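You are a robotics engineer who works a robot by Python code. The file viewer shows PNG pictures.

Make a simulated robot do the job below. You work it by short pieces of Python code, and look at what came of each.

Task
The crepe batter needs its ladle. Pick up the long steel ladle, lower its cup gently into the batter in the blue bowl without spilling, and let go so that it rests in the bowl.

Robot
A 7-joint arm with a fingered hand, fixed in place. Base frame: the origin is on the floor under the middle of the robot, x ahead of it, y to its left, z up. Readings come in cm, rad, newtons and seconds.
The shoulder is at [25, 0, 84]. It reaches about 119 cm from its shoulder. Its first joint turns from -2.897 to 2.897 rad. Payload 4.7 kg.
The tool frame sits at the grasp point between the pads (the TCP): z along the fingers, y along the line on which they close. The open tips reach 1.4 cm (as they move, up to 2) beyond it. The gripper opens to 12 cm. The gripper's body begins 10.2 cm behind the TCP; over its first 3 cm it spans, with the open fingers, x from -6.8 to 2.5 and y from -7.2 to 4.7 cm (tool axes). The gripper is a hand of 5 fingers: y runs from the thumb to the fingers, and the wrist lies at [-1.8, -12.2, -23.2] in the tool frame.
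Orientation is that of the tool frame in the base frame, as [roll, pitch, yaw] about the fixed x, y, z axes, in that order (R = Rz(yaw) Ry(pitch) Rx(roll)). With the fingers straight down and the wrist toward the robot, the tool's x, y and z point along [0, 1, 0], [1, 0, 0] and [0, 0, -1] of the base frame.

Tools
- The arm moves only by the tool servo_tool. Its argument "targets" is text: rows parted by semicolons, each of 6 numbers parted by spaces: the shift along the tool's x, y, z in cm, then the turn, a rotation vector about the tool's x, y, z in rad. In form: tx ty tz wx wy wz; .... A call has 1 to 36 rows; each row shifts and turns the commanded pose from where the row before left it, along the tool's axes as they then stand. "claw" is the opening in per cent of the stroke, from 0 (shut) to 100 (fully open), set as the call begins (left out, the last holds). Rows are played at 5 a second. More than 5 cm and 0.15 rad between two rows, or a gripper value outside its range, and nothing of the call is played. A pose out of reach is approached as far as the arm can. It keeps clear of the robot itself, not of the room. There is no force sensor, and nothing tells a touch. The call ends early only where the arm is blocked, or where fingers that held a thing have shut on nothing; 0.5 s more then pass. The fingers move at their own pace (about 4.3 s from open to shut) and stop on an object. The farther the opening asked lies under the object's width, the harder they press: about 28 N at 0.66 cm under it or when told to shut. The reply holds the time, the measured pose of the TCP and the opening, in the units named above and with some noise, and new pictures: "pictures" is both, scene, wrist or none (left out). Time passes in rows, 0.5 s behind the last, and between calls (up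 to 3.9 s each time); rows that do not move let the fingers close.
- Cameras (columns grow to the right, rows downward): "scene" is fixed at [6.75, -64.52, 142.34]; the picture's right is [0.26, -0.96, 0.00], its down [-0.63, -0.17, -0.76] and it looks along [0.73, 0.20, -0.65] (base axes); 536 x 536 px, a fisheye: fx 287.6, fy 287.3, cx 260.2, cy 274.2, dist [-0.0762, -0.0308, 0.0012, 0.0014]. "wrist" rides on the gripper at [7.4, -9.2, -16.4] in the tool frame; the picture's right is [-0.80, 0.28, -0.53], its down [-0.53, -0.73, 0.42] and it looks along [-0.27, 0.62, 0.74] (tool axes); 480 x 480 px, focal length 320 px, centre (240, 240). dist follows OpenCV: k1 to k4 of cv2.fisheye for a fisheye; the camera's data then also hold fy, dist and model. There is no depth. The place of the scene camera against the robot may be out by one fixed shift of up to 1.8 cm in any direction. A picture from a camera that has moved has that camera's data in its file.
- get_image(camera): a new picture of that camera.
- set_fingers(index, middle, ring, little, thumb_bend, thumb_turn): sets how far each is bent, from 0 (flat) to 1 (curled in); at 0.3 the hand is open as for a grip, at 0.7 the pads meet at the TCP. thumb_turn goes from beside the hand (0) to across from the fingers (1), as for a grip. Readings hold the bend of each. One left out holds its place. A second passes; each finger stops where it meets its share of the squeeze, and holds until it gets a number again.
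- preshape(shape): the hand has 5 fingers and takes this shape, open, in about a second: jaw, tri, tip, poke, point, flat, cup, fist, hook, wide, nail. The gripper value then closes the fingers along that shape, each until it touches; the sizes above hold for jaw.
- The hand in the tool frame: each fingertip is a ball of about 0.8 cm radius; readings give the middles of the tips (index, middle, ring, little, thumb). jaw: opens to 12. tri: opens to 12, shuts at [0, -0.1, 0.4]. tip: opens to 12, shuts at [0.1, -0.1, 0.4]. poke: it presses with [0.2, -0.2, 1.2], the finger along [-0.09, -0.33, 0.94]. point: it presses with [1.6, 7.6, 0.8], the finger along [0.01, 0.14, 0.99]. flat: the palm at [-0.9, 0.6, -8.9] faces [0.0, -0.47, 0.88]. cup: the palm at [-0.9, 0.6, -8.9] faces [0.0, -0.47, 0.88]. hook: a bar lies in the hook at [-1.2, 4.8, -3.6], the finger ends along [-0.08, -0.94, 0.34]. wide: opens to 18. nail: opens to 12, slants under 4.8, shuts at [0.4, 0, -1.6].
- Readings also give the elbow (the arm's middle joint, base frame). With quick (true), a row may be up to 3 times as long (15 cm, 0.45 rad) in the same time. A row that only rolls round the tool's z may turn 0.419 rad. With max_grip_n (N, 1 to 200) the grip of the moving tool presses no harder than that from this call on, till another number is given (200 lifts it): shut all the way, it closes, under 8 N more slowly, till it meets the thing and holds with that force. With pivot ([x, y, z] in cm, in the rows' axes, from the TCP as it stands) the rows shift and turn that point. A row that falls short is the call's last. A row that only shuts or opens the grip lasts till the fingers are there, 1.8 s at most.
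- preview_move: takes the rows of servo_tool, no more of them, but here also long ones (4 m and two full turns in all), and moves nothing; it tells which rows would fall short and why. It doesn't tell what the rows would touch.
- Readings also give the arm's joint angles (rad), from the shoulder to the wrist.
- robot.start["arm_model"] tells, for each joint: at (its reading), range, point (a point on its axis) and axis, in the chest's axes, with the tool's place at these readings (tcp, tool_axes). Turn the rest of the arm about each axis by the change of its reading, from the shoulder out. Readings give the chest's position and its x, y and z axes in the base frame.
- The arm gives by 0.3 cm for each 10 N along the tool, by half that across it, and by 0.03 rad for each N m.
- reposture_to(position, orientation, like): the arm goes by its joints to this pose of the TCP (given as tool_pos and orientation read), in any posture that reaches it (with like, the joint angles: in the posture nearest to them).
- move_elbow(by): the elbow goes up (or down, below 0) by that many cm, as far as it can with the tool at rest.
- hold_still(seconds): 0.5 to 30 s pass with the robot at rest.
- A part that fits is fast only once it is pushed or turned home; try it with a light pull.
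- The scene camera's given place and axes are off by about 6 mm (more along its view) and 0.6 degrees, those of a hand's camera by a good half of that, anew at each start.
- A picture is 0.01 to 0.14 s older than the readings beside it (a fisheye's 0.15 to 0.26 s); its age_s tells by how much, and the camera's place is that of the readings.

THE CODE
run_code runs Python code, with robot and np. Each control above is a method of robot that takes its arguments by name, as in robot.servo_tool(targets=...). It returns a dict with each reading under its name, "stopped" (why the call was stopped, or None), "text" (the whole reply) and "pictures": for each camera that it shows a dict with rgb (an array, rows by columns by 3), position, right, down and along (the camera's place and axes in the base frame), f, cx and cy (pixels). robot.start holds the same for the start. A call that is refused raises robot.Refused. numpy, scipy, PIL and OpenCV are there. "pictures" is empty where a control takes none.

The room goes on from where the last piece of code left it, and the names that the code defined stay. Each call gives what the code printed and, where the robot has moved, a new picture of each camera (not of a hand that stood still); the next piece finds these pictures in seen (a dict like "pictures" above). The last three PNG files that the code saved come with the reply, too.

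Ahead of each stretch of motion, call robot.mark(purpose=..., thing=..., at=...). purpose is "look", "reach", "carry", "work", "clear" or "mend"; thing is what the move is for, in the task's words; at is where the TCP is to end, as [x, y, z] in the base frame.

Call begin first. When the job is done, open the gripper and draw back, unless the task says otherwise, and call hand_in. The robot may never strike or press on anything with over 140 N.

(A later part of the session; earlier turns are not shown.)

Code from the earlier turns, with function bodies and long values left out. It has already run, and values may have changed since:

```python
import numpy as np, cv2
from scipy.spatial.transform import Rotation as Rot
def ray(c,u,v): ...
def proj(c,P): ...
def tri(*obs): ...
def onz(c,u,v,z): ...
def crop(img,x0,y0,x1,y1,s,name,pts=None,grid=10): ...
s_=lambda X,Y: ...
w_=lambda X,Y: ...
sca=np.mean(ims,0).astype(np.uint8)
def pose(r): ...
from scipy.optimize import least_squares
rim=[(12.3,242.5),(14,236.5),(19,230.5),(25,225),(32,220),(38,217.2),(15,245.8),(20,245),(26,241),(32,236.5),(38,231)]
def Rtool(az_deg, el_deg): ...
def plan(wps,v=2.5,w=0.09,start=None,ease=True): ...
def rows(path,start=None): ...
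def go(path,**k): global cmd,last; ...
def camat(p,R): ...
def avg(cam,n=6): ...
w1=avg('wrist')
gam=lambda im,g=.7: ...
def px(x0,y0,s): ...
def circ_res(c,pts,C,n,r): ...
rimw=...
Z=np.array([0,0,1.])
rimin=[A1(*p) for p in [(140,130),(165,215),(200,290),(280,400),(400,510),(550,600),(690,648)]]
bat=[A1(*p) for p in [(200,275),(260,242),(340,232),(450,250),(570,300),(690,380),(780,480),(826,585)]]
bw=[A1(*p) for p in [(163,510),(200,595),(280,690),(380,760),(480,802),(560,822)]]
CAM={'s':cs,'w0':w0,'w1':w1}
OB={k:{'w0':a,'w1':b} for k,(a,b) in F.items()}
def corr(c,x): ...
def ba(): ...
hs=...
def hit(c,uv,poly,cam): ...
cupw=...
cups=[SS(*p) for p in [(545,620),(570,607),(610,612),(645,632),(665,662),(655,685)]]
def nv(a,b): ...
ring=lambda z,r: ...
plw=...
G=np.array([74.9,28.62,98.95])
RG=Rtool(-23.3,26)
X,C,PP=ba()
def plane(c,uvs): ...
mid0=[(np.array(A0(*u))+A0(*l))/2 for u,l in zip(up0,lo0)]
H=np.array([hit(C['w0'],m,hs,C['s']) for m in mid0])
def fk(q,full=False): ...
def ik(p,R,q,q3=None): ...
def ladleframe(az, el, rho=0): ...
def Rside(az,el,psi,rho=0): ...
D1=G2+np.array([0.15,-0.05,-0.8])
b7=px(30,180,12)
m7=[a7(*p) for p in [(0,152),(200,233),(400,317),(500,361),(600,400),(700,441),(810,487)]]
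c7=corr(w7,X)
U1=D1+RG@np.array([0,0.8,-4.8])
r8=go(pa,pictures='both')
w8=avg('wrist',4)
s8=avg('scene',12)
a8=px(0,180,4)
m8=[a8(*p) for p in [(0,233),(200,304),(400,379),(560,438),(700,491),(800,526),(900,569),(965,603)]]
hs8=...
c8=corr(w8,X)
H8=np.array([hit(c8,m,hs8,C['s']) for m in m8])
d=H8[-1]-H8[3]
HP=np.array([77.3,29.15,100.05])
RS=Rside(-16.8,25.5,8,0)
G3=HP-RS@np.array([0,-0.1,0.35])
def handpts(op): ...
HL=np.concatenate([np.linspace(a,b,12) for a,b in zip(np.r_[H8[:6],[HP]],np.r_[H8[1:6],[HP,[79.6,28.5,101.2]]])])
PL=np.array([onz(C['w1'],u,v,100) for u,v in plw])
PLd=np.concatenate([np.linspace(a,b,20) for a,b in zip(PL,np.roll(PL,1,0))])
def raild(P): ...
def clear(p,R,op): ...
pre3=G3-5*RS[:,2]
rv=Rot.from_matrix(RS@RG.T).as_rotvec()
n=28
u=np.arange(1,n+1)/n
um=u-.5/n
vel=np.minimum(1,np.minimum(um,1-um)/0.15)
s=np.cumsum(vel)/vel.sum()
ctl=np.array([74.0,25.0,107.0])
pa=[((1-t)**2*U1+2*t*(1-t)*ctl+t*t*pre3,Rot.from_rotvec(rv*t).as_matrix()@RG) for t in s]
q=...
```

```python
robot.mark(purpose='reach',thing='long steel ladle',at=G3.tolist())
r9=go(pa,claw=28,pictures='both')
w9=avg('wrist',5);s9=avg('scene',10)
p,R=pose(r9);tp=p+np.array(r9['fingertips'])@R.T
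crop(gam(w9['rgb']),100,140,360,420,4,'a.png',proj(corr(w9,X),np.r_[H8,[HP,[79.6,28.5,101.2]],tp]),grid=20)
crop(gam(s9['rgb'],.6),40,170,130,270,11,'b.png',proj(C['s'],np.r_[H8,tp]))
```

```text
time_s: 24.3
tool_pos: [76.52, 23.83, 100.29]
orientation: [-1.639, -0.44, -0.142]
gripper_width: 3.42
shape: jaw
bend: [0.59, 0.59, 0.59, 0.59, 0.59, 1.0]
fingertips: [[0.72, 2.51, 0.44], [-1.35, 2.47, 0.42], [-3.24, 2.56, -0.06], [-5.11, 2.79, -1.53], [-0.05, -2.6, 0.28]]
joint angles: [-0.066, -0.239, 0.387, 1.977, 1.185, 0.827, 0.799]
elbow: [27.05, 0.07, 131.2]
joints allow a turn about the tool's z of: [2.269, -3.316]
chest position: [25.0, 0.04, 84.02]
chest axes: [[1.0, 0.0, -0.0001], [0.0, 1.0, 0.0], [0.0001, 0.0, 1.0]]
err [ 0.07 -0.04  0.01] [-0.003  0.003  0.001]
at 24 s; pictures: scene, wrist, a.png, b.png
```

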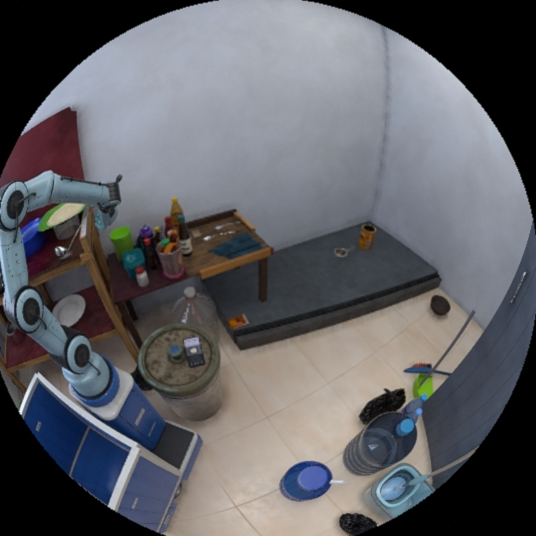

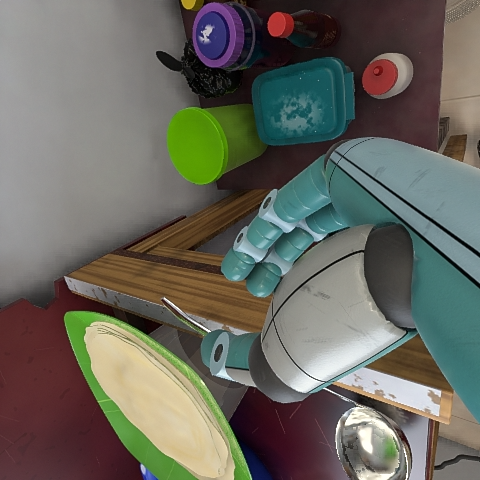

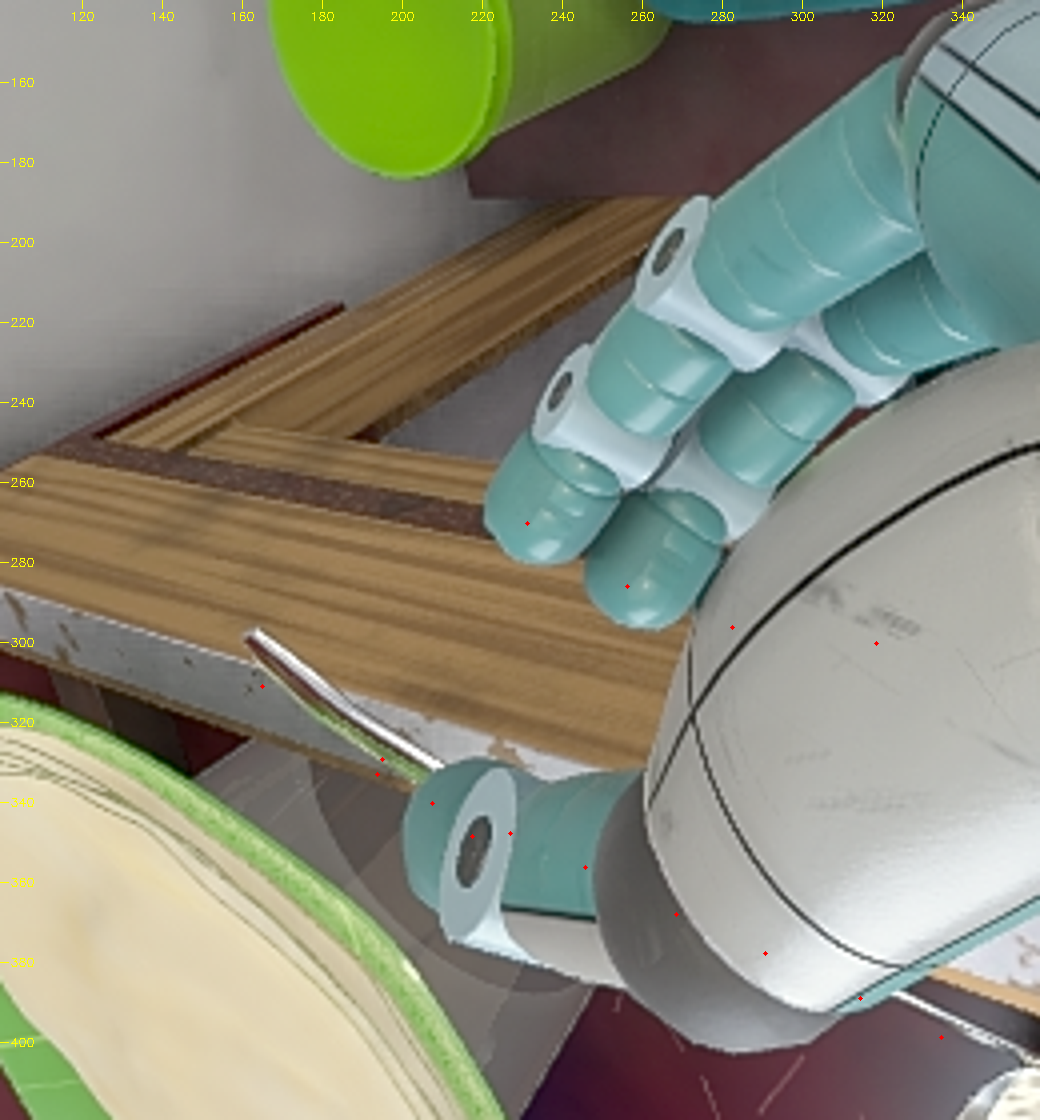

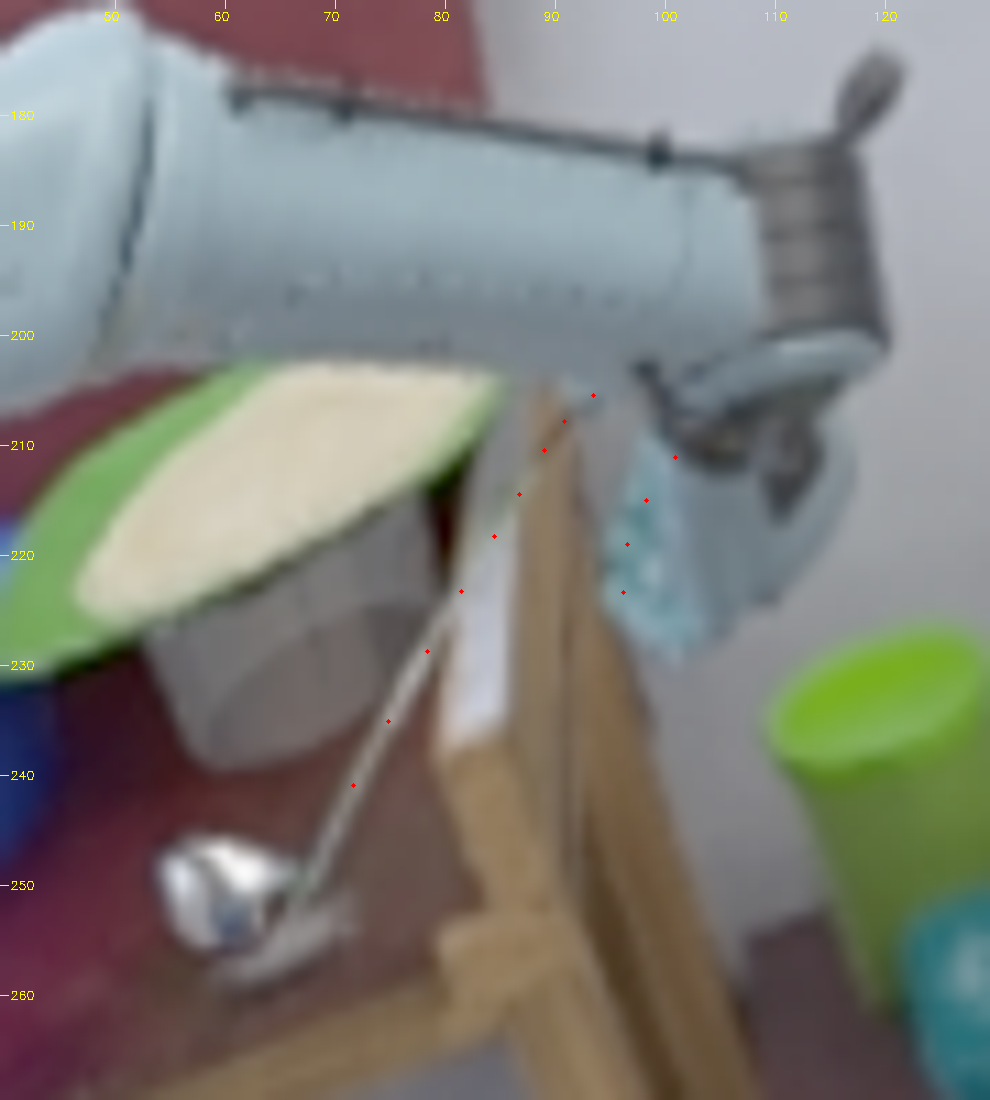

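```python
crop(gam(w9['rgb']),310,350,470,480,7,'a.png')
crop(gam(w9['rgb']),240,0,440,120,5,'b.png')
crop(gam(w9['rgb']),140,280,250,360,9,'c.png')
```

```text
at 24 s; pictures: a.png, b.png, c.png
```

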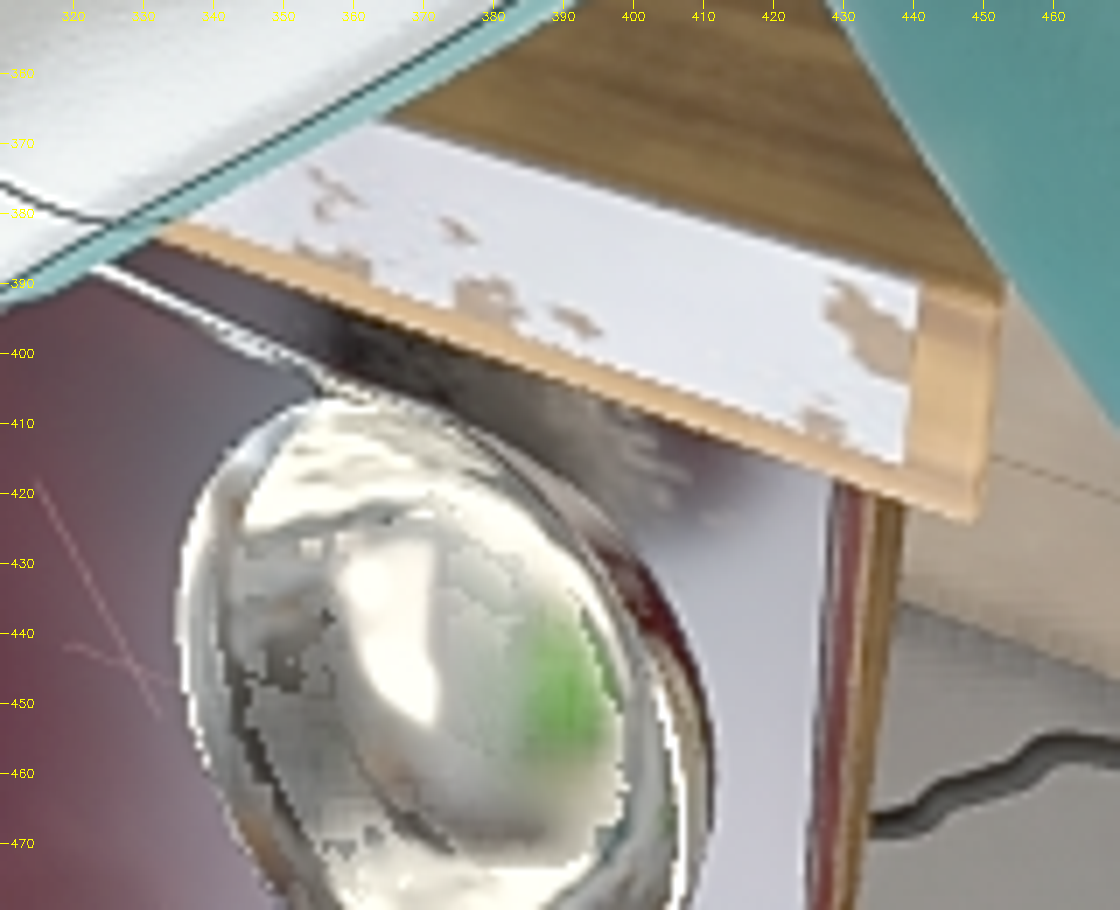

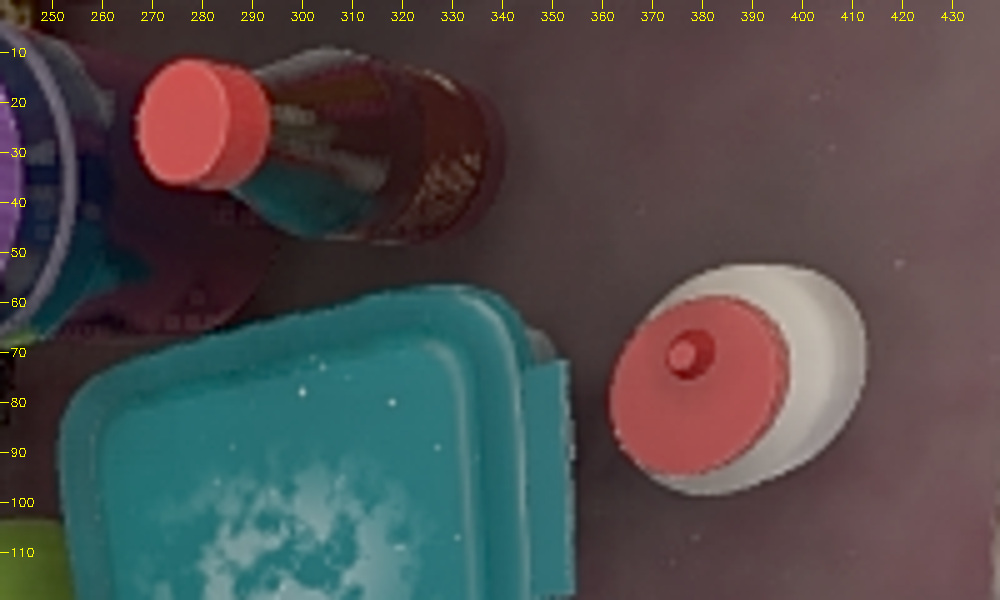

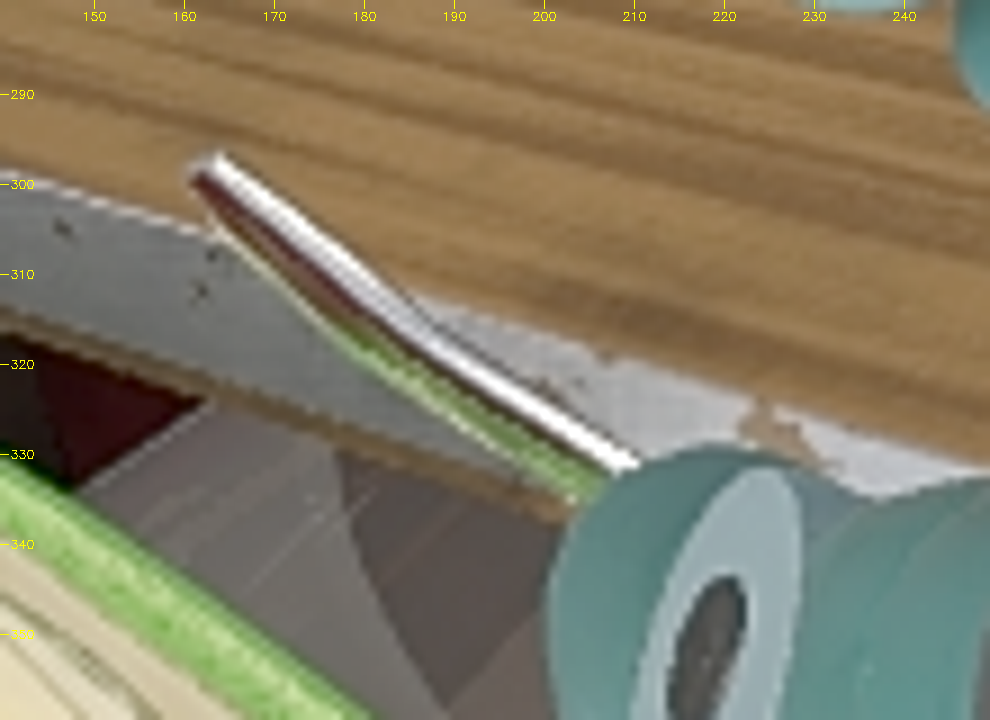

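```python
a9=px(310,350,7);b9=px(240,0,5);c9=px(140,280,9);CAM['w9']=w9;CAM['w8']=w8
for k,uv in {'E':a9(577,323),'F':a9(459,231),'win':a9(903,462),'wout':a9(918,282),'rcap':b9(204,125),'salt':b9(700,385),'C':c9(778,438)}.items(): OB[k]['w9']=uv
for k,uv in {'A':a8(814,288),'B':a8(740,319),'C':a8(736,379)}.items(): OB[k]['w8']=uv
X,C,PP=ba()
m9=[c9(*p) for p in [(203,167),(300,262),(400,343),(500,411),(600,470)]]+[a9(*p) for p in [(100,270),(200,320),(290,366)]]
m8e=np.array([a8(-300,123)]+m8+[a8(1120,685)])
p,R=pose(r9)
for m in m9:
    a=hit(C['w9'],m,m8e,C['w8']);b=hit(C['w9'],m,hs8,C['s']);print(a.round(2),b.round(2),(RS.T@(a-G3)).round(2),(RS.T@(b-G3)).round(2))
H8=np.array([hit(C['w8'],m,hs8,C['s']) for m in m8]);print(((H8-G3)@RS).round(2))
H=np.array([hit(C['w0'],m,hs,C['s']) for m in mid0]);print(H.round(2))
cup9=[a9(*p) for p in [(330,398),(260,425),(200,500),(176,620),(195,740),(235,830),(285,905),(420,410),(520,480),(600,570),(655,680),(686,790),(680,890)]]
f=least_squares(lambda a:np.r_[circ_res(C['w1'],cupw,a[:3],nv(a[4],a[5]),a[3]),circ_res(C['s'],cups,a[:3],nv(a[4],a[5]),a[3])],[57,36,91,3.8,-.4,.5]);print('cup0',f.x.round(2));cupf=f.x
f=least_squares(lambda a:circ_res(C['w9'],cup9,a[:3],nv(a[3],a[4]),cupf[3]),[58,35,92,-.3,.7]);print('cup',f.x.round(2),f.fun.round(1));cupn=f.x
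f=least_squares(lambda a:np.r_[circ_res(C['w1'],rimw,a[:3],Z,a[3]),circ_res(C['s'],rim[:7],a[:3],Z,a[3])],[58,68,97,13]);print('rim',f.x.round(2));bowl=f.x
```

```text
[-1.180e-01 -1.950e-01 -1.257e+00  1.000e-03 -1.000e-03 -2.000e-03
 -1.600e-02  2.370e-01  5.140e-01 -1.000e-03  8.000e-03  6.000e-03
  2.000e-03  6.000e-03 -0.000e+00  5.000e-03 -0.000e+00  0.000e+00
  1.000e-03  9.000e-03  6.000e-03 -7.000e-03 -1.000e-03  1.000e-03
 -0.000e+00 -1.000e-02 -2.500e-02 -1.100e-02  2.000e-03 -0.000e+00
  0.000e+00 -7.000e-03  1.000e-03  2.000e-02  1.000e-03 -0.000e+00
  0.000e+00  2.000e-03  2.000e-02 -0.000e+00 -2.000e-03  0.000e+00
 -0.000e+00] rms 0.1703515950774558
A [77.61 35.63 95.55]
B [75.56 34.38 95.44]
C [75.65 33.14 95.46]
D [72.34 31.63 95.62]
E [64.94 24.47 95.52]
F [66.18 24.75 95.5 ]
win [62.71 22.93 95.43]
wout [64.29 21.33 95.43]
f1 [58.33 31.07 88.25]
f2 [59.46 30.59 88.32]
f3 [59.73 30.74 88.59]
post [61.02 25.71 87.99]
tc [63.07 24.08 87.52]
ycap [125.27  16.68  80.25]
tcap [111.38   5.14  76.77]
gcap [94.92  4.9  73.82]
wcap [110.33  11.55  68.24]
rcap [96.26 17.27 71.46]
salt [84.26 16.17 63.45]
knob [ 58.5  -13.33  47.73]
btn [ 62.95 -19.4   43.97]
pk [105.6  -20.36  14.29]
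floor [ 9.706e+01 -2.695e+01  8.000e-02]
tcor [159.89  -5.7   58.83]
note [132.01   4.87  54.15]
tip [ 78.88  26.3  101.19]
pl [75.96 34.96 99.8 ]
[ 80.36  27.9  101.18] [82.61 39.26 94.64] [ 3.38  0.3  -0.44] [ 1.18  5.72 11.51]
[ 79.37  28.18 100.96] [80.35 34.92 97.06] [ 2.37  0.05 -0.31] [0.73 3.14 6.72]
[ 78.44  28.5  100.62] [78.83 32.58 98.22] [ 1.34 -0.06 -0.14] [0.16 1.76 4.09]
[ 77.55  28.87 100.15] [77.69 31.83 98.38] [ 0.3  -0.06  0.11] [-0.69  1.23  3.15]
[76.67 29.23 99.64] [76.68 31.11 98.49] [-0.75  0.    0.35] [-1.46  0.81  2.27]
[65.65 32.56 92.67] [65.01 33.98 91.51] [-14.01   1.33   2.21] [-15.26   1.94   3.58]
[63.94 33.03 91.65] [63.5  33.88 90.93] [-16.04   1.49   2.45] [-16.84   1.86   3.27]
[62.31 33.47 90.7 ] [62.12 33.82 90.39] [-17.96   1.63   2.68] [-18.3    1.78   3.  ]
[[-15.93   1.32   2.37]
 [-13.17   1.09   2.07]
 [-10.13   0.74   1.65]
 [ -7.53   0.49   1.31]
 [ -5.07   0.28   0.99]
 [ -3.23   0.1    0.79]
 [ -1.37  -0.24   0.39]
 [ -0.07  -0.39   0.04]]
[[ 61.36  34.07  90.05]
 [ 63.84  33.05  91.82]
 [ 66.32  31.79  93.74]
 [ 69.06  30.57  95.57]
 [ 71.54  29.51  97.25]
 [ 72.86  29.07  97.94]
 [ 74.01  28.7   98.56]
 [ 75.7   28.01  99.38]
 [ 77.25  27.26 100.22]
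 [ 78.83  26.38 101.08]]
cup0 [57.63 35.87 91.81  3.7  -0.37  0.71]
cup [58.08 35.24 91.87 -0.25  0.67] [ 0.2 -0.2 -0.3  0.2  0.3 -0.  -0.2  0.5 -0.4 -0.1 -0.2  0.4 -0.1]
rim [57.84 68.16 98.89 11.87]
at 24 s; pictures: none, as the robot has not moved
```

```python
G4=G3+RS@np.array([-0.1,0.0,-0.12])
robot.mark(purpose='reach',thing='long steel ladle',at=G4.tolist())
r10=go(plan([(G4,RS)],v=1.1))
w10=avg('wrist',3)
r11=go([(G4,RS)]*3,claw=0,max_grip_n=28,pictures='both');print(r11['stopped'])
w11=avg('wrist',5);s11=avg('scene',8)
crop(gam(w10['rgb']),140,200,480,480,3,'a.png',grid=20)
crop(gam(w11['rgb']),140,200,480,480,3,'b.png',grid=20)
crop(gam(s11['rgb'],.6),40,170,130,270,11,'c.png',proj(C['s'],H8))
```

```text
time_s: 25.9
tool_pos: [77.34, 28.57, 99.86]
orientation: [-1.639, -0.44, -0.14]
gripper_width: 3.42
shape: jaw
bend: [0.59, 0.59, 0.59, 0.59, 0.59, 1.0]
fingertips: [[0.72, 2.51, 0.44], [-1.35, 2.47, 0.42], [-3.24, 2.56, -0.06], [-5.11, 2.79, -1.53], [-0.05, -2.6, 0.28]]
joint angles: [-0.18, -0.211, 0.391, 1.951, 1.215, 0.737, 0.841]
elbow: [28.39, 0.44, 130.87]
joints allow a turn about the tool's z of: [2.618, -3.665]
chest position: [25.0, 0.04, 84.02]
chest axes: [[1.0, 0.0, -0.0001], [0.0, 1.0, -0.0001], [0.0001, 0.0001, 1.0]]
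err [ 0.17 -0.12 -0.09] [-0.002  0.001  0.   ]
time_s: 28.2
tool_pos: [77.34, 28.56, 99.81]
orientation: [-1.64, -0.444, -0.141]
gripper_width: 0.12
shape: jaw
bend: [0.7, 0.7, 0.7, 0.71, 0.7, 1.0]
fingertips: [[0.84, 0.88, 0.36], [-1.41, 0.72, 0.41], [-3.34, 0.59, -0.03], [-5.07, 0.67, -1.54], [0.08, -0.69, 0.27]]
joint angles: [-0.18, -0.211, 0.393, 1.951, 1.216, 0.733, 0.836]
elbow: [28.39, 0.44, 130.87]
joints allow a turn about the tool's z of: [2.618, -3.665]
chest position: [25.0, 0.04, 84.02]
chest axes: [[1.0, 0.0, -0.0001], [0.0, 1.0, 0.0], [0.0001, 0.0, 1.0]]
err [ 0.17 -0.13 -0.14] [-0.004  0.002 -0.003]
None
at 28 s; pictures: scene, wrist, a.png, b.png, c.png
```

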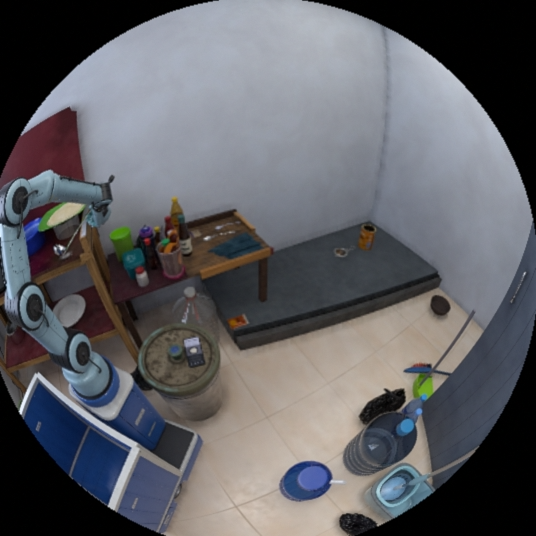

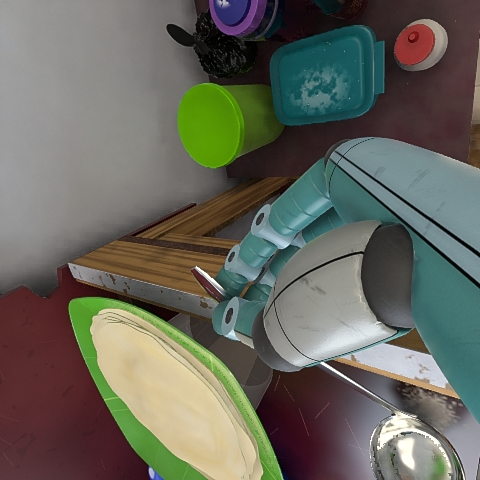

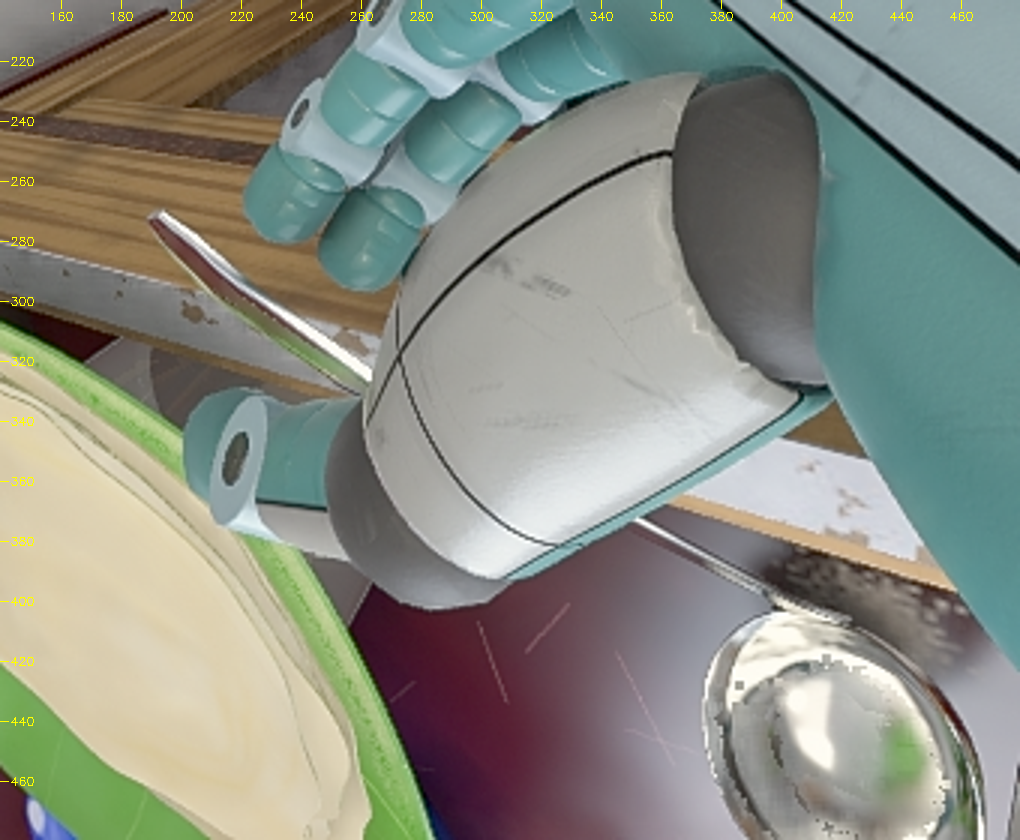

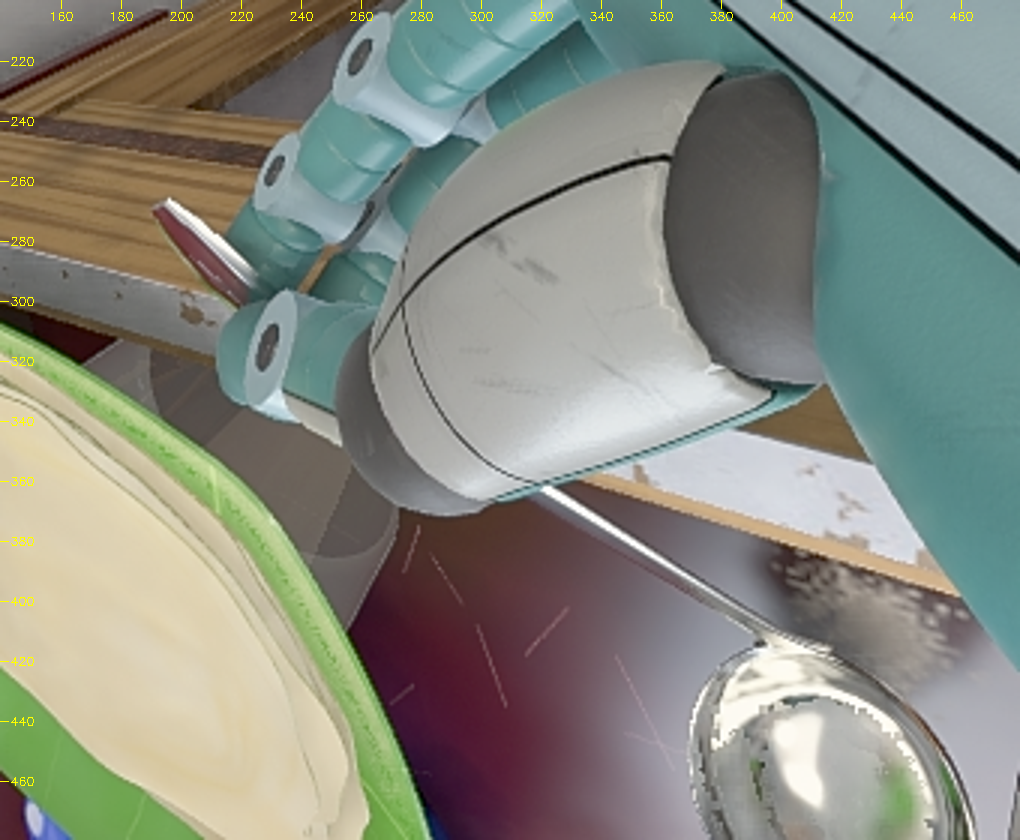

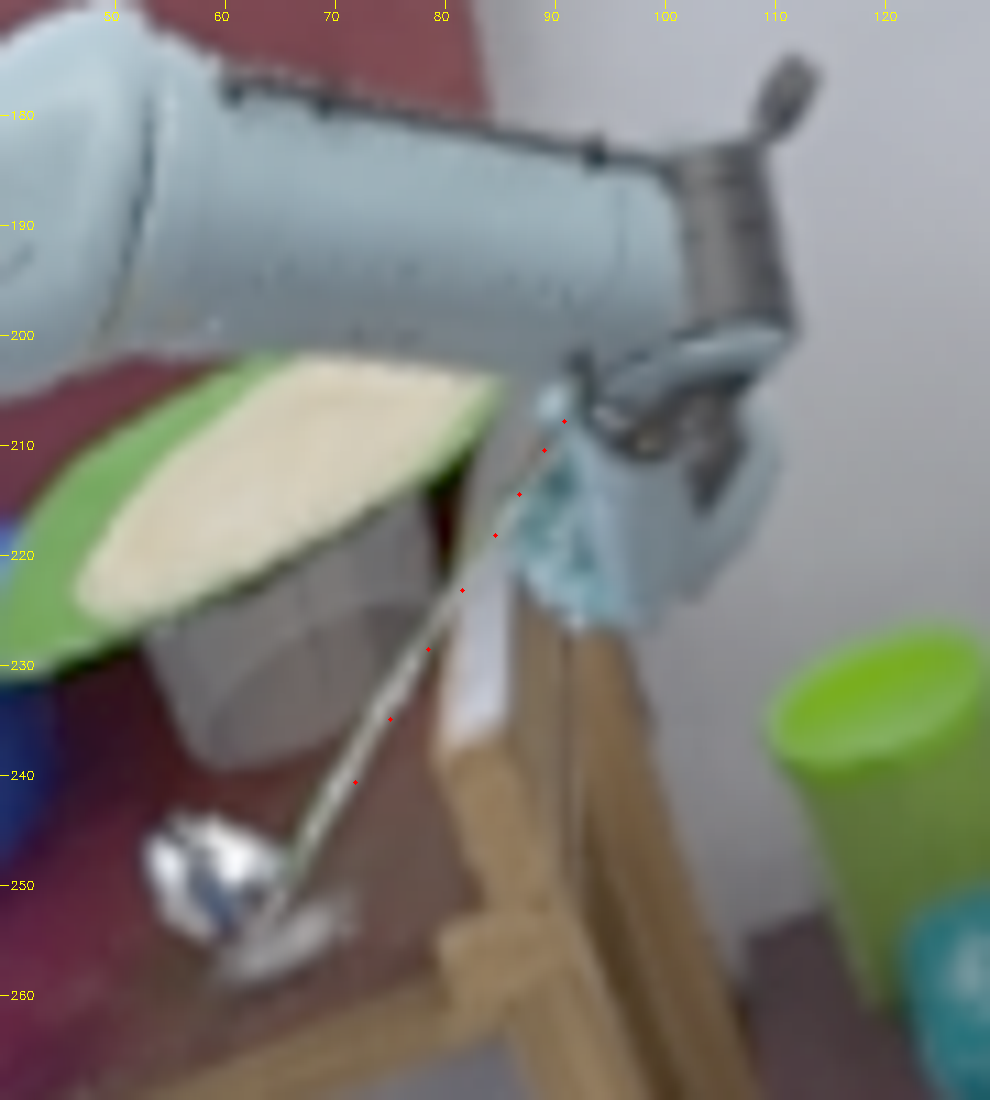

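```python
b11=px(140,200,3)
cup11=[b11(*p) for p in [(755,643),(715,670),(693,715),(690,770),(710,835),(830,652),(880,685),(925,735),(955,790),(970,835)]]
c11=corr(w11,X);p,R=pose(r11);print(np.linalg.norm(cupn[:3]-p))
f=least_squares(lambda a:np.r_[circ_res(c11,cup11,a[:3],nv(a[3],a[4]),3.7),3*(np.linalg.norm(a[:3]-p)-np.linalg.norm(cupn[:3]-p))],[58,35,92,-.3,.7]);print('cup',f.x.round(2),f.fun.round(1))
cupT=R.T@(f.x[:3]-p);print(cupT,R.T@(cupn[:3]-p))
print('stove w1',[onz(C['w1'],u,v,88) for u,v in [(0,27),(20,25),(42,23)]])
print('stove s',[onz(C['s'],u,v,88) for u,v in [(7,284),(11,265),(16,250)]])
print('stove top',[onz(C['s'],12,231,z) for z in (94,96,98,100)],[onz(C['s'],0,240,z) for z in (94,96,98,100)])
crop(gam(sca,.45),0,200,70,320,9,'a.png')
crop(gam(w1['rgb'],.4),0,0,100,70,9,'b.png')
```

```text
21.879077639886617
cup [57.92 35.51 92.72 -0.28  0.72] [ 0.5 -0.3 -0.2  0.3  0.1  0.3 -0.2 -0.4 -0.2  0.5 -0.2]
[-21.29061925  -2.56076479   3.98817666] [-21.47995798  -1.69102199   3.80077471]
stove w1 [array([40.56, 74.64, 88.  ]), array([42.81, 77.14, 88.  ]), array([45.54, 80.11, 88.  ])]
stove s [array([30.13, 64.69, 88.  ]), array([41.24, 78.47, 88.  ]), array([52.16, 89.89, 88.  ])]
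stove top [array([ 60.48, 110.61,  94.  ]), array([ 58.27, 103.5 ,  96.  ]), array([56.05, 96.39, 98.  ]), array([ 53.84,  89.28, 100.  ])] [array([ 49.83, 120.29,  94.  ]), array([ 48.05, 112.79,  96.  ]), array([ 46.27, 105.29,  98.  ]), array([ 44.49,  97.79, 100.  ])]
at 28 s; pictures: a.png, b.png
```

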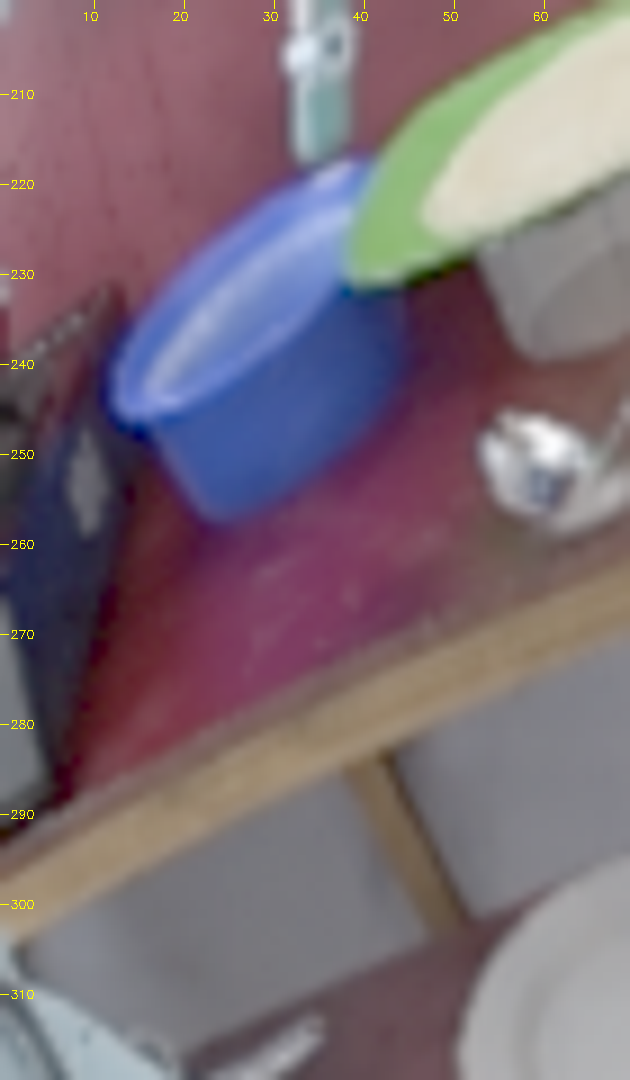

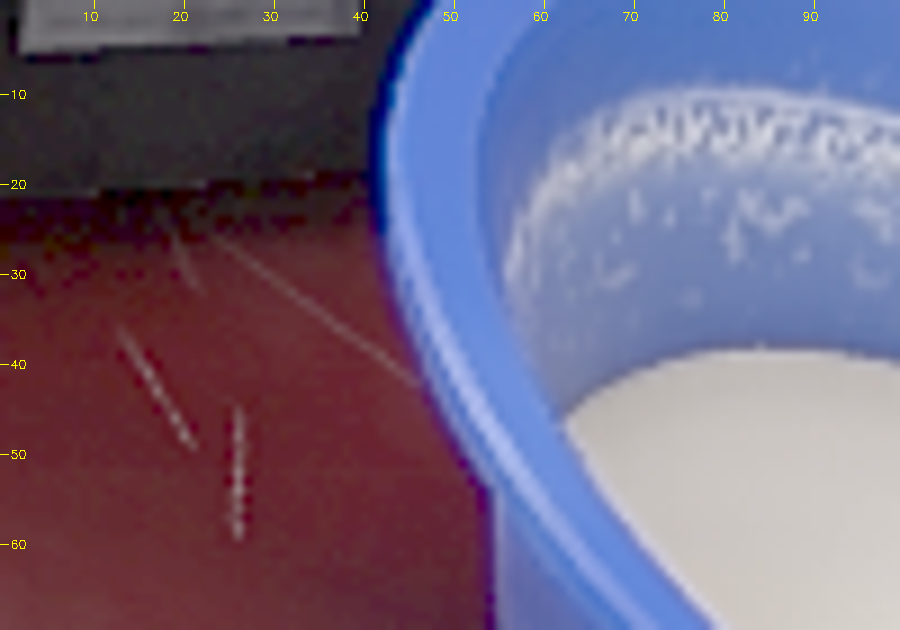

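```python
for nm,pp,c in [('in',rimin,'w1'),('bat',bat,'w1'),('bot',bw,'w1')]:
    f=least_squares(lambda a:circ_res(C[c],pp,np.r_[bowl[:2],a[0]],Z,a[1]),[92 if nm=='bat' else 97 if nm=='in' else 88,10]);print(nm,f.x.round(2))
def final(az,el,off=0.8,zc=92.2,rho=0):
    R=Rside(az,el,8,rho);a=np.radians(az)
    c=np.r_[bowl[:2]-off*np.array([np.cos(a),np.sin(a)]),zc]
    return c-R@cupT,R
for az in (-100,-106,-112):
  for rho in (0,-10):
    pf,Rf=final(az,44,rho=rho)
    for q3 in (0.4,-0.2):
        q=ik(pf,Rf,np.array([-1.45,.31,.4,1.18,2.31,-1.9,1.5]),q3);qu=ik(pf+[0,0,13],Rf,q,q3)
        print(az,rho,pf.round(1),q.round(2),fk(q,True)[2][5:].round(0).tolist(),qu.round(2))
```

```text
in [99.1  10.48]
bat [92.72  9.16]
bot [89.9   8.87]
-100 0 [ 54.   52.  105.4] [-1.45  0.19  0.4   1.33  2.24 -1.76  1.18] [[32.0, 63.0, 115.0], [37.0, 60.0, 112.0]] [-1.45  0.16  0.4   1.07  2.18 -1.93  0.95]
-100 0 [ 54.   52.  105.4] [-1.45  0.48 -0.2   1.68  2.25 -1.73  1.22] [[32.0, 63.0, 115.0], [37.0, 60.0, 112.0]] [-1.45  0.44 -0.2   1.44  2.19 -1.9   0.99]
-100 -10 [ 54.4  51.9 105.3] [-1.48  0.15  0.4   1.46  2.1  -1.68  1.23] [[31.0, 61.0, 112.0], [36.0, 58.0, 109.0]] [-1.48  0.09  0.4   1.24  2.05 -1.81  0.98]
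-100 -10 [ 54.4  51.9 105.3] [-1.48  0.45 -0.2   1.81  2.1  -1.65  1.27] [[31.0, 61.0, 112.0], [36.0, 58.0, 109.0]] [-1.48  0.38 -0.2   1.6   2.06 -1.79  1.03]
-106 0 [ 52.3  52.5 105.4] [-1.46  0.25  0.4   1.24  2.29 -1.86  1.23] [[32.0, 66.0, 115.0], [37.0, 62.0, 112.0]] [-1.46  0.22  0.4   0.97  2.2  -2.04  0.99]
-106 0 [ 52.3  52.5 105.4] [-1.46  0.54 -0.2   1.6   2.3  -1.83  1.27] [[32.0, 66.0, 115.0], [37.0, 62.0, 112.0]] [-1.46  0.5  -0.2   1.35  2.22 -2.01  1.04]
-106 -10 [ 52.7  52.3 105.3] [-1.49  0.21  0.4   1.38  2.15 -1.78  1.27] [[30.0, 64.0, 112.0], [35.0, 60.0, 109.0]] [-1.49  0.16  0.4   1.15  2.08 -1.93  1.02]
-106 -10 [ 52.7  52.3 105.3] [-1.49  0.5  -0.2   1.73  2.16 -1.76  1.3 ] [[30.0, 64.0, 112.0], [35.0, 60.0, 109.0]] [-1.49  0.44 -0.2   1.51  2.09 -1.91  1.06]
-112 0 [ 50.7  53.2 105.4] [-1.47  0.31  0.4   1.14  2.34 -1.96  1.28] [[32.0, 69.0, 115.0], [36.0, 65.0, 112.0]] [-1.47  0.29  0.4   0.86  2.22 -2.16  1.03]
-112 0 [ 50.7  53.2 105.4] [-1.47  0.59 -0.2   1.51  2.35 -1.93  1.32] [[32.0, 69.0, 115.0], [36.0, 65.0, 112.0]] [-1.47  0.57 -0.2   1.25  2.25 -2.12  1.08]
-112 -10 [ 51.1  52.9 105.3] [-1.5   0.27  0.4   1.28  2.2  -1.89  1.3 ] [[30.0, 67.0, 112.0], [35.0, 63.0, 109.0]] [-1.5   0.23  0.4   1.04  2.1  -2.04  1.04]
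-112 -10 [ 51.1  52.9 105.3] [-1.5   0.56 -0.2   1.64  2.21 -1.86  1.34] [[30.0, 67.0, 112.0], [35.0, 63.0, 109.0]] [-1.5   0.51 -0.2   1.41  2.12 -2.02  1.09]
at 28 s; pictures: none, as the robot has not moved
```

```python
pf,Rf=final(-102,44)
ph,Rh=final(-101,34,off=0.3,zc=105.5)
pl=G4+np.array([-4,-0.8,11.]);Rl=Rside(-22,23,8,-8)
print('lift cup',pl+Rl@cupT,'hover',ph)
qg=np.array(r11['joint angles']);ql=ik(pl,Rl,qg);qh=ik(ph,Rh,np.array([-1.45,.2,.35,1.18,2.2,-1.9,1.1]));print(ql.round(2),qh.round(2))
def carry(ql,pl,n=28):
    um=(np.arange(n)+.5)/n;vel=np.minimum(1,np.minimum(um,1-um)/0.18);s=np.cumsum(vel)/vel.sum()
    out=[];Q=[]
    cl=pl+Rl@cupT;ch=ph+Rh@cupT;cm=np.array([47,48,111.])
    for t in s:
        q=ql+(qh-ql)*t;c=(1-t)**2*cl+2*t*(1-t)*cm+t*t*ch
        def res(x):
            qq=q.copy();qq[[0,1,3]]=x;p,R=fk(qq);return p+R@cupT-c
        q[[0,1,3]]=least_squares(res,q[[0,1,3]]).x
        p,R=fk(q);out.append((p,Rot.from_matrix(R).as_matrix()));Q.append(q)
    out[-1]=(ph,Rh)
    return out,Q
pc,Q=carry(ql,pl)
for (p,R),q in list(zip(pc,Q))[1::2]:
    L=R@Rot.from_rotvec([0,np.radians(8),0]).as_matrix()
    print(p.round(1),(p+R@cupT).round(1),'az,el,roll',np.degrees([np.arctan2(L[1,0],L[0,0]),np.arcsin(L[2,0]),np.arctan2(L[2,2],-L[2,1])]).round(),q.round(2))
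plift=plan([(pl,Rl)],v=1.6)
print(len(plift))
try: print(robot.preview_move(targets=rows([(pl,Rl)]+pc+[(pf,Rf)]))['text'])
except robot.Refused as e: print(e)
```

```text
lift cup [ 53.96963711  36.31536446 104.95105541] hover [ 53.23176325  49.63145201 115.47710714]
[-0.15 -0.33  0.3   1.98  1.21  0.85  1.02] [-1.46  0.08  0.37  1.26  2.23 -1.8   1.18]
[ 72.5  27.5 111.5] [ 53.7  36.7 105.2] az,el,roll [-25.  24.   9.] [-0.16 -0.37  0.3   2.    1.22  0.8   1.03]
[ 70.3  26.8 113. ] [ 53.1  38.  105.7] az,el,roll [-32.  27.  12.] [-0.2  -0.48  0.31  2.08  1.28  0.66  1.04]
[ 67.4  26.5 114.4] [ 52.3  40.1 106.5] az,el,roll [-41.  28.  17.] [-0.31 -0.6   0.31  2.17  1.36  0.45  1.05]
[ 65.1  27.1 114.9] [ 51.7  42.4 107.2] az,el,roll [-49.  28.  20.] [-0.46 -0.68  0.32  2.23  1.45  0.21  1.06]
[ 63.6  28.3 114.8] [ 51.3  44.9 107.7] az,el,roll [-54.  26.  21.] [-0.63 -0.7   0.32  2.25  1.54 -0.02  1.07]
[ 62.4  29.9 114.5] [ 51.3  47.5 108. ] az,el,roll [-58.  25.  21.] [-0.8  -0.7   0.33  2.24  1.63 -0.25  1.09]
[ 61.3  31.7 114.3] [ 51.5  50.2 108.1] az,el,roll [-62.  24.  19.] [-0.97 -0.66  0.34  2.2   1.72 -0.48  1.1 ]
[ 60.3  33.9 114.2] [ 51.9  53.1 108.1] az,el,roll [-66.  24.  16.] [-1.13 -0.6   0.34  2.14  1.81 -0.71  1.11]
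[ 59.1  36.3 114.4] [ 52.7  56.1 107.9] az,el,roll [-71.  25.  13.] [-1.25 -0.51  0.35  2.03  1.9  -0.94  1.13]
[ 57.7  39.  114.8] [ 53.7  59.2 107.5] az,el,roll [-77.  27.   9.] [-1.36 -0.39  0.36  1.89  1.99 -1.17  1.14]
[ 56.   42.3 115.2] [ 55.   62.5 106.9] az,el,roll [-85.  29.   6.] [-1.42 -0.24  0.36  1.71  2.08 -1.4   1.15]
[ 54.4  46.  115.5] [ 56.5  65.7 106.2] az,el,roll [-93.  32.   3.] [-1.46 -0.08  0.37  1.49  2.16 -1.62  1.17]
[ 53.5  48.7 115.5] [ 57.5  67.8 105.7] az,el,roll [-99.  34.   1.] [-1.46  0.04  0.37  1.32  2.22 -1.75  1.18]
[ 53.2  49.6 115.5] [ 57.9  68.5 105.5] az,el,roll [-101.   34.   -0.] [-1.46  0.08  0.37  1.26  2.23 -1.8   1.18]
10
every row is in reach
fingertips at the last pose, as now bent (base frame): [[53.8, 51.0, 105.2], [53.9, 52.7, 103.9], [53.5, 54.2, 102.7], [52.1, 55.7, 101.6], [54.0, 52.6, 105.8]]
at 28 s; pictures: scene, wrist
```

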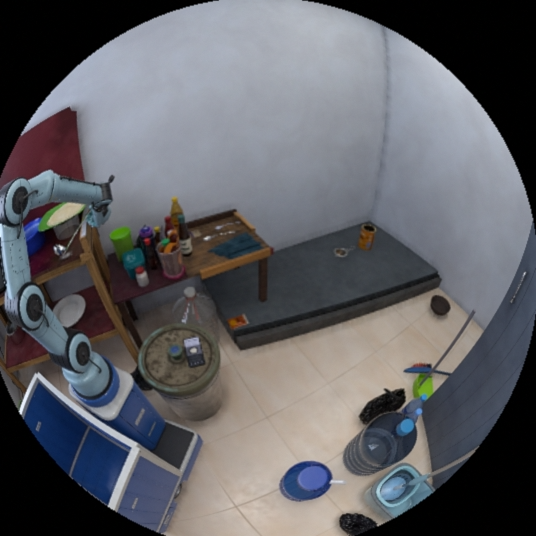

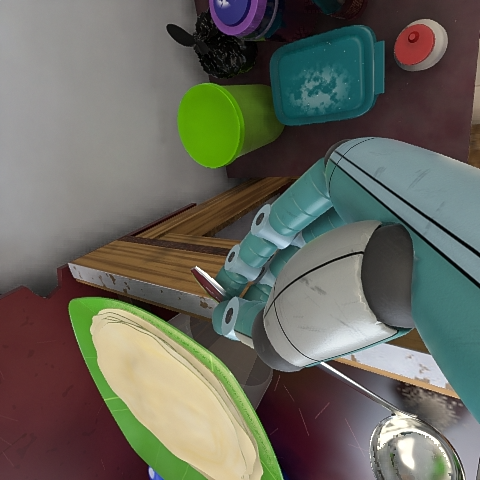

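```python
print([clear(p,R,0)[1:] for p,R in plift[:5]])
robot.mark(purpose='carry',thing='long steel ladle',at=pl.tolist())
r12=go(plift,pictures='both');print(r12['stopped'])
w12=avg('wrist',4)
crop(gam(w12['rgb']),140,200,480,480,3,'a.png',cup11,grid=20)
```

```text
[array([4.7, 1.2]), array([4.6, 1.9]), array([4.8, 3. ]), array([5.3, 4. ]), array([6.1, 5.1])]
time_s: 30.6
tool_pos: [73.2, 27.99, 110.85]
orientation: [-1.493, -0.416, -0.238]
gripper_width: 0.01
shape: jaw
bend: [0.7, 0.71, 0.71, 0.71, 0.7, 1.0]
fingertips: [[0.84, 0.88, 0.36], [-1.41, 0.72, 0.41], [-3.34, 0.59, -0.03], [-5.07, 0.67, -1.54], [0.08, -0.69, 0.27]]
joint angles: [-0.157, -0.332, 0.3, 1.977, 1.206, 0.838, 1.03]
elbow: [20.24, -0.72, 131.43]
joints allow a turn about the tool's z of: [2.269, -3.84]
chest position: [25.0, 0.04, 84.02]
chest axes: [[1.0, 0.0, -0.0001], [0.0, 1.0, 0.0], [0.0001, 0.0, 1.0]]
err [ 0.03  0.1  -0.1 ] [-0.004  0.005  0.   ]
None
at 31 s; pictures: scene, wrist, a.png
```

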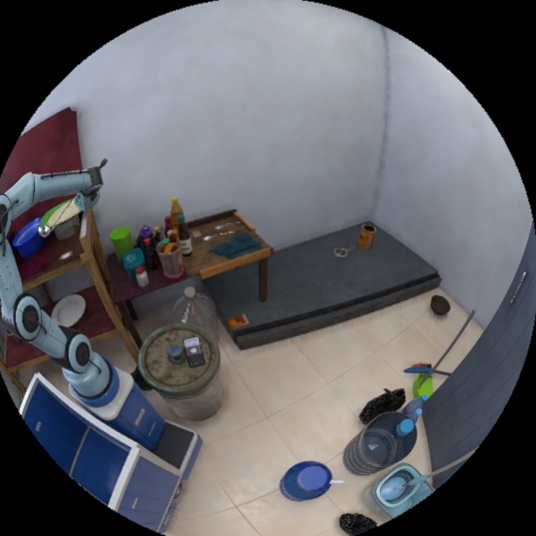

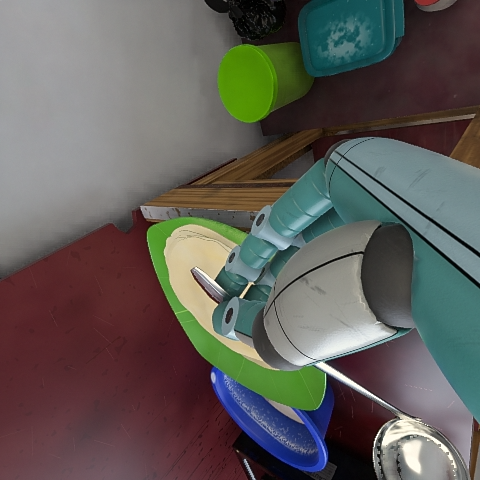

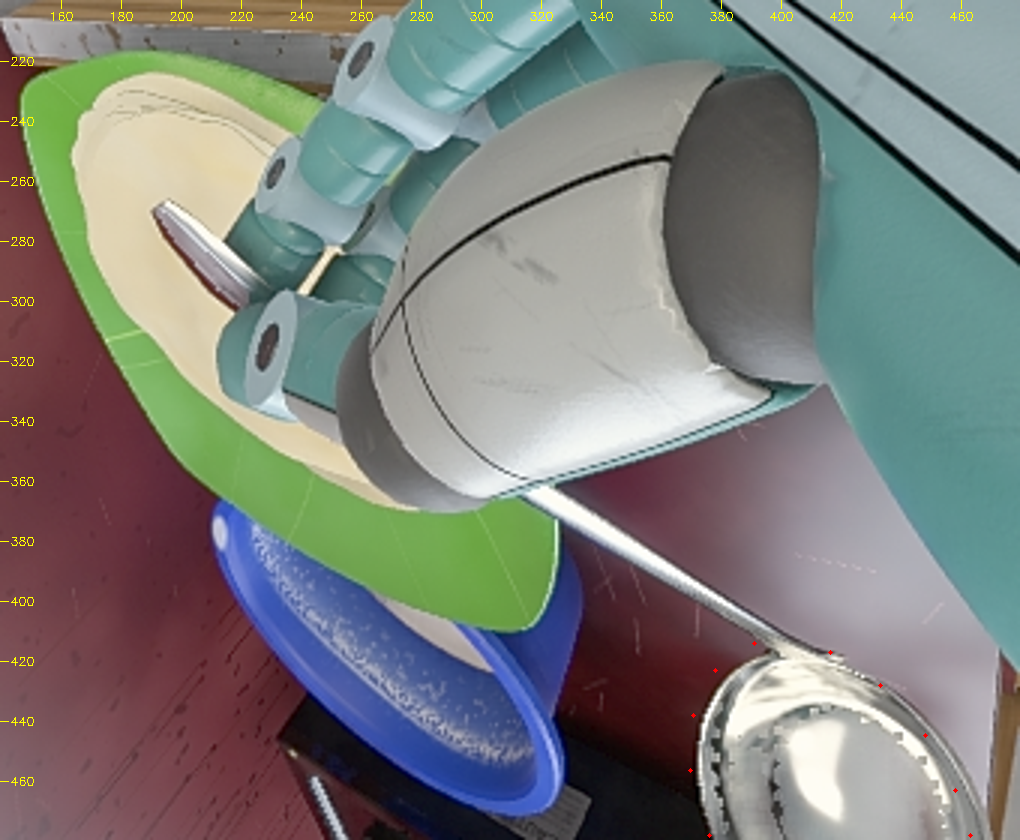

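```python
T=np.array([[32,64,110],[32,64,118],[26,60,110],[30,84,105],[29,45,115]])
print(proj(C['s'],T).round(),proj(corr(w12,X),T).round())
for pp,az,el,ro in [([67,27,111],-32,10,20),([66,27,112],-38,14,21),([65,27,112],-42,12,21),([65,28,112],-45,12,25),([64,29,111],-48,10,22),([63,30,111],-55,10,22),([66,28,111],-38,8,24)]:
    R=Rside(az,el,8,-ro);pp=np.array(pp,float)
    print(pp,az,el,ro,(pp+R@cupT).round(1),ik(pp,R,np.array(Q[6])).round(2),proj(camat(pp,R),T).round().tolist())
```

```text
[[ -5. 244.]
 [-10. 230.]
 [-10. 254.]
 [-11. 251.]
 [ -4. 243.]] [[373. 645.]
 [348. 737.]
 [437. 706.]
 [318. 573.]
 [562. 887.]]
[ 67.  27. 111.] -32 10 20 [ 48.6  38.6 109.9] [-0.15 -0.53  0.39  2.16  1.53  0.86  1.01] [[416.0, 518.0], [394.0, 580.0], [477.0, 563.0], [378.0, 467.0], [560.0, 684.0]]
[ 66.  27. 112.] -38 14 21 [ 48.9  40.3 109.4] [-0.23 -0.62  0.4   2.2   1.59  0.68  0.98] [[444.0, 560.0], [418.0, 631.0], [516.0, 620.0], [404.0, 506.0], [615.0, 768.0]]
[ 65.  27. 112.] -42 12 21 [ 48.8  41.5 110.2] [-0.3  -0.66  0.39  2.23  1.62  0.57  1.04] [[472.0, 563.0], [448.0, 638.0], [553.0, 624.0], [430.0, 509.0], [664.0, 779.0]]
[ 65.  28. 112.] -45 12 25 [ 49.5  43.2 110.2] [-0.37 -0.75  0.54  2.18  1.84  0.49  0.87] [[497.0, 578.0], [468.0, 655.0], [587.0, 653.0], [454.0, 517.0], [714.0, 844.0]]
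[ 64.  29. 111.] -48 10 22 [ 49.4  45.2 109.9] [-0.49 -0.81  0.58  2.17  1.82  0.31  0.99] [[526.0, 591.0], [503.0, 682.0], [632.0, 670.0], [477.0, 528.0], [797.0, 890.0]]
[ 63.  30. 111.] -55 10 22 [ 50.5  47.8 109.9] [-0.69 -1.01  0.85  2.02  1.62 -0.01  1.29] [[597.0, 640.0], [577.0, 755.0], [746.0, 748.0], [537.0, 567.0], [1017.0, 1078.0]]
[ 66.  28. 111.] -38 8 24 [ 48.7  41.3 110.7] [-0.25 -0.62  0.46  2.2   1.73  0.72  0.94] [[458.0, 524.0], [433.0, 589.0], [529.0, 577.0], [418.0, 469.0], [627.0, 722.0]]
at 31 s; pictures: none, as the robot has not moved
```

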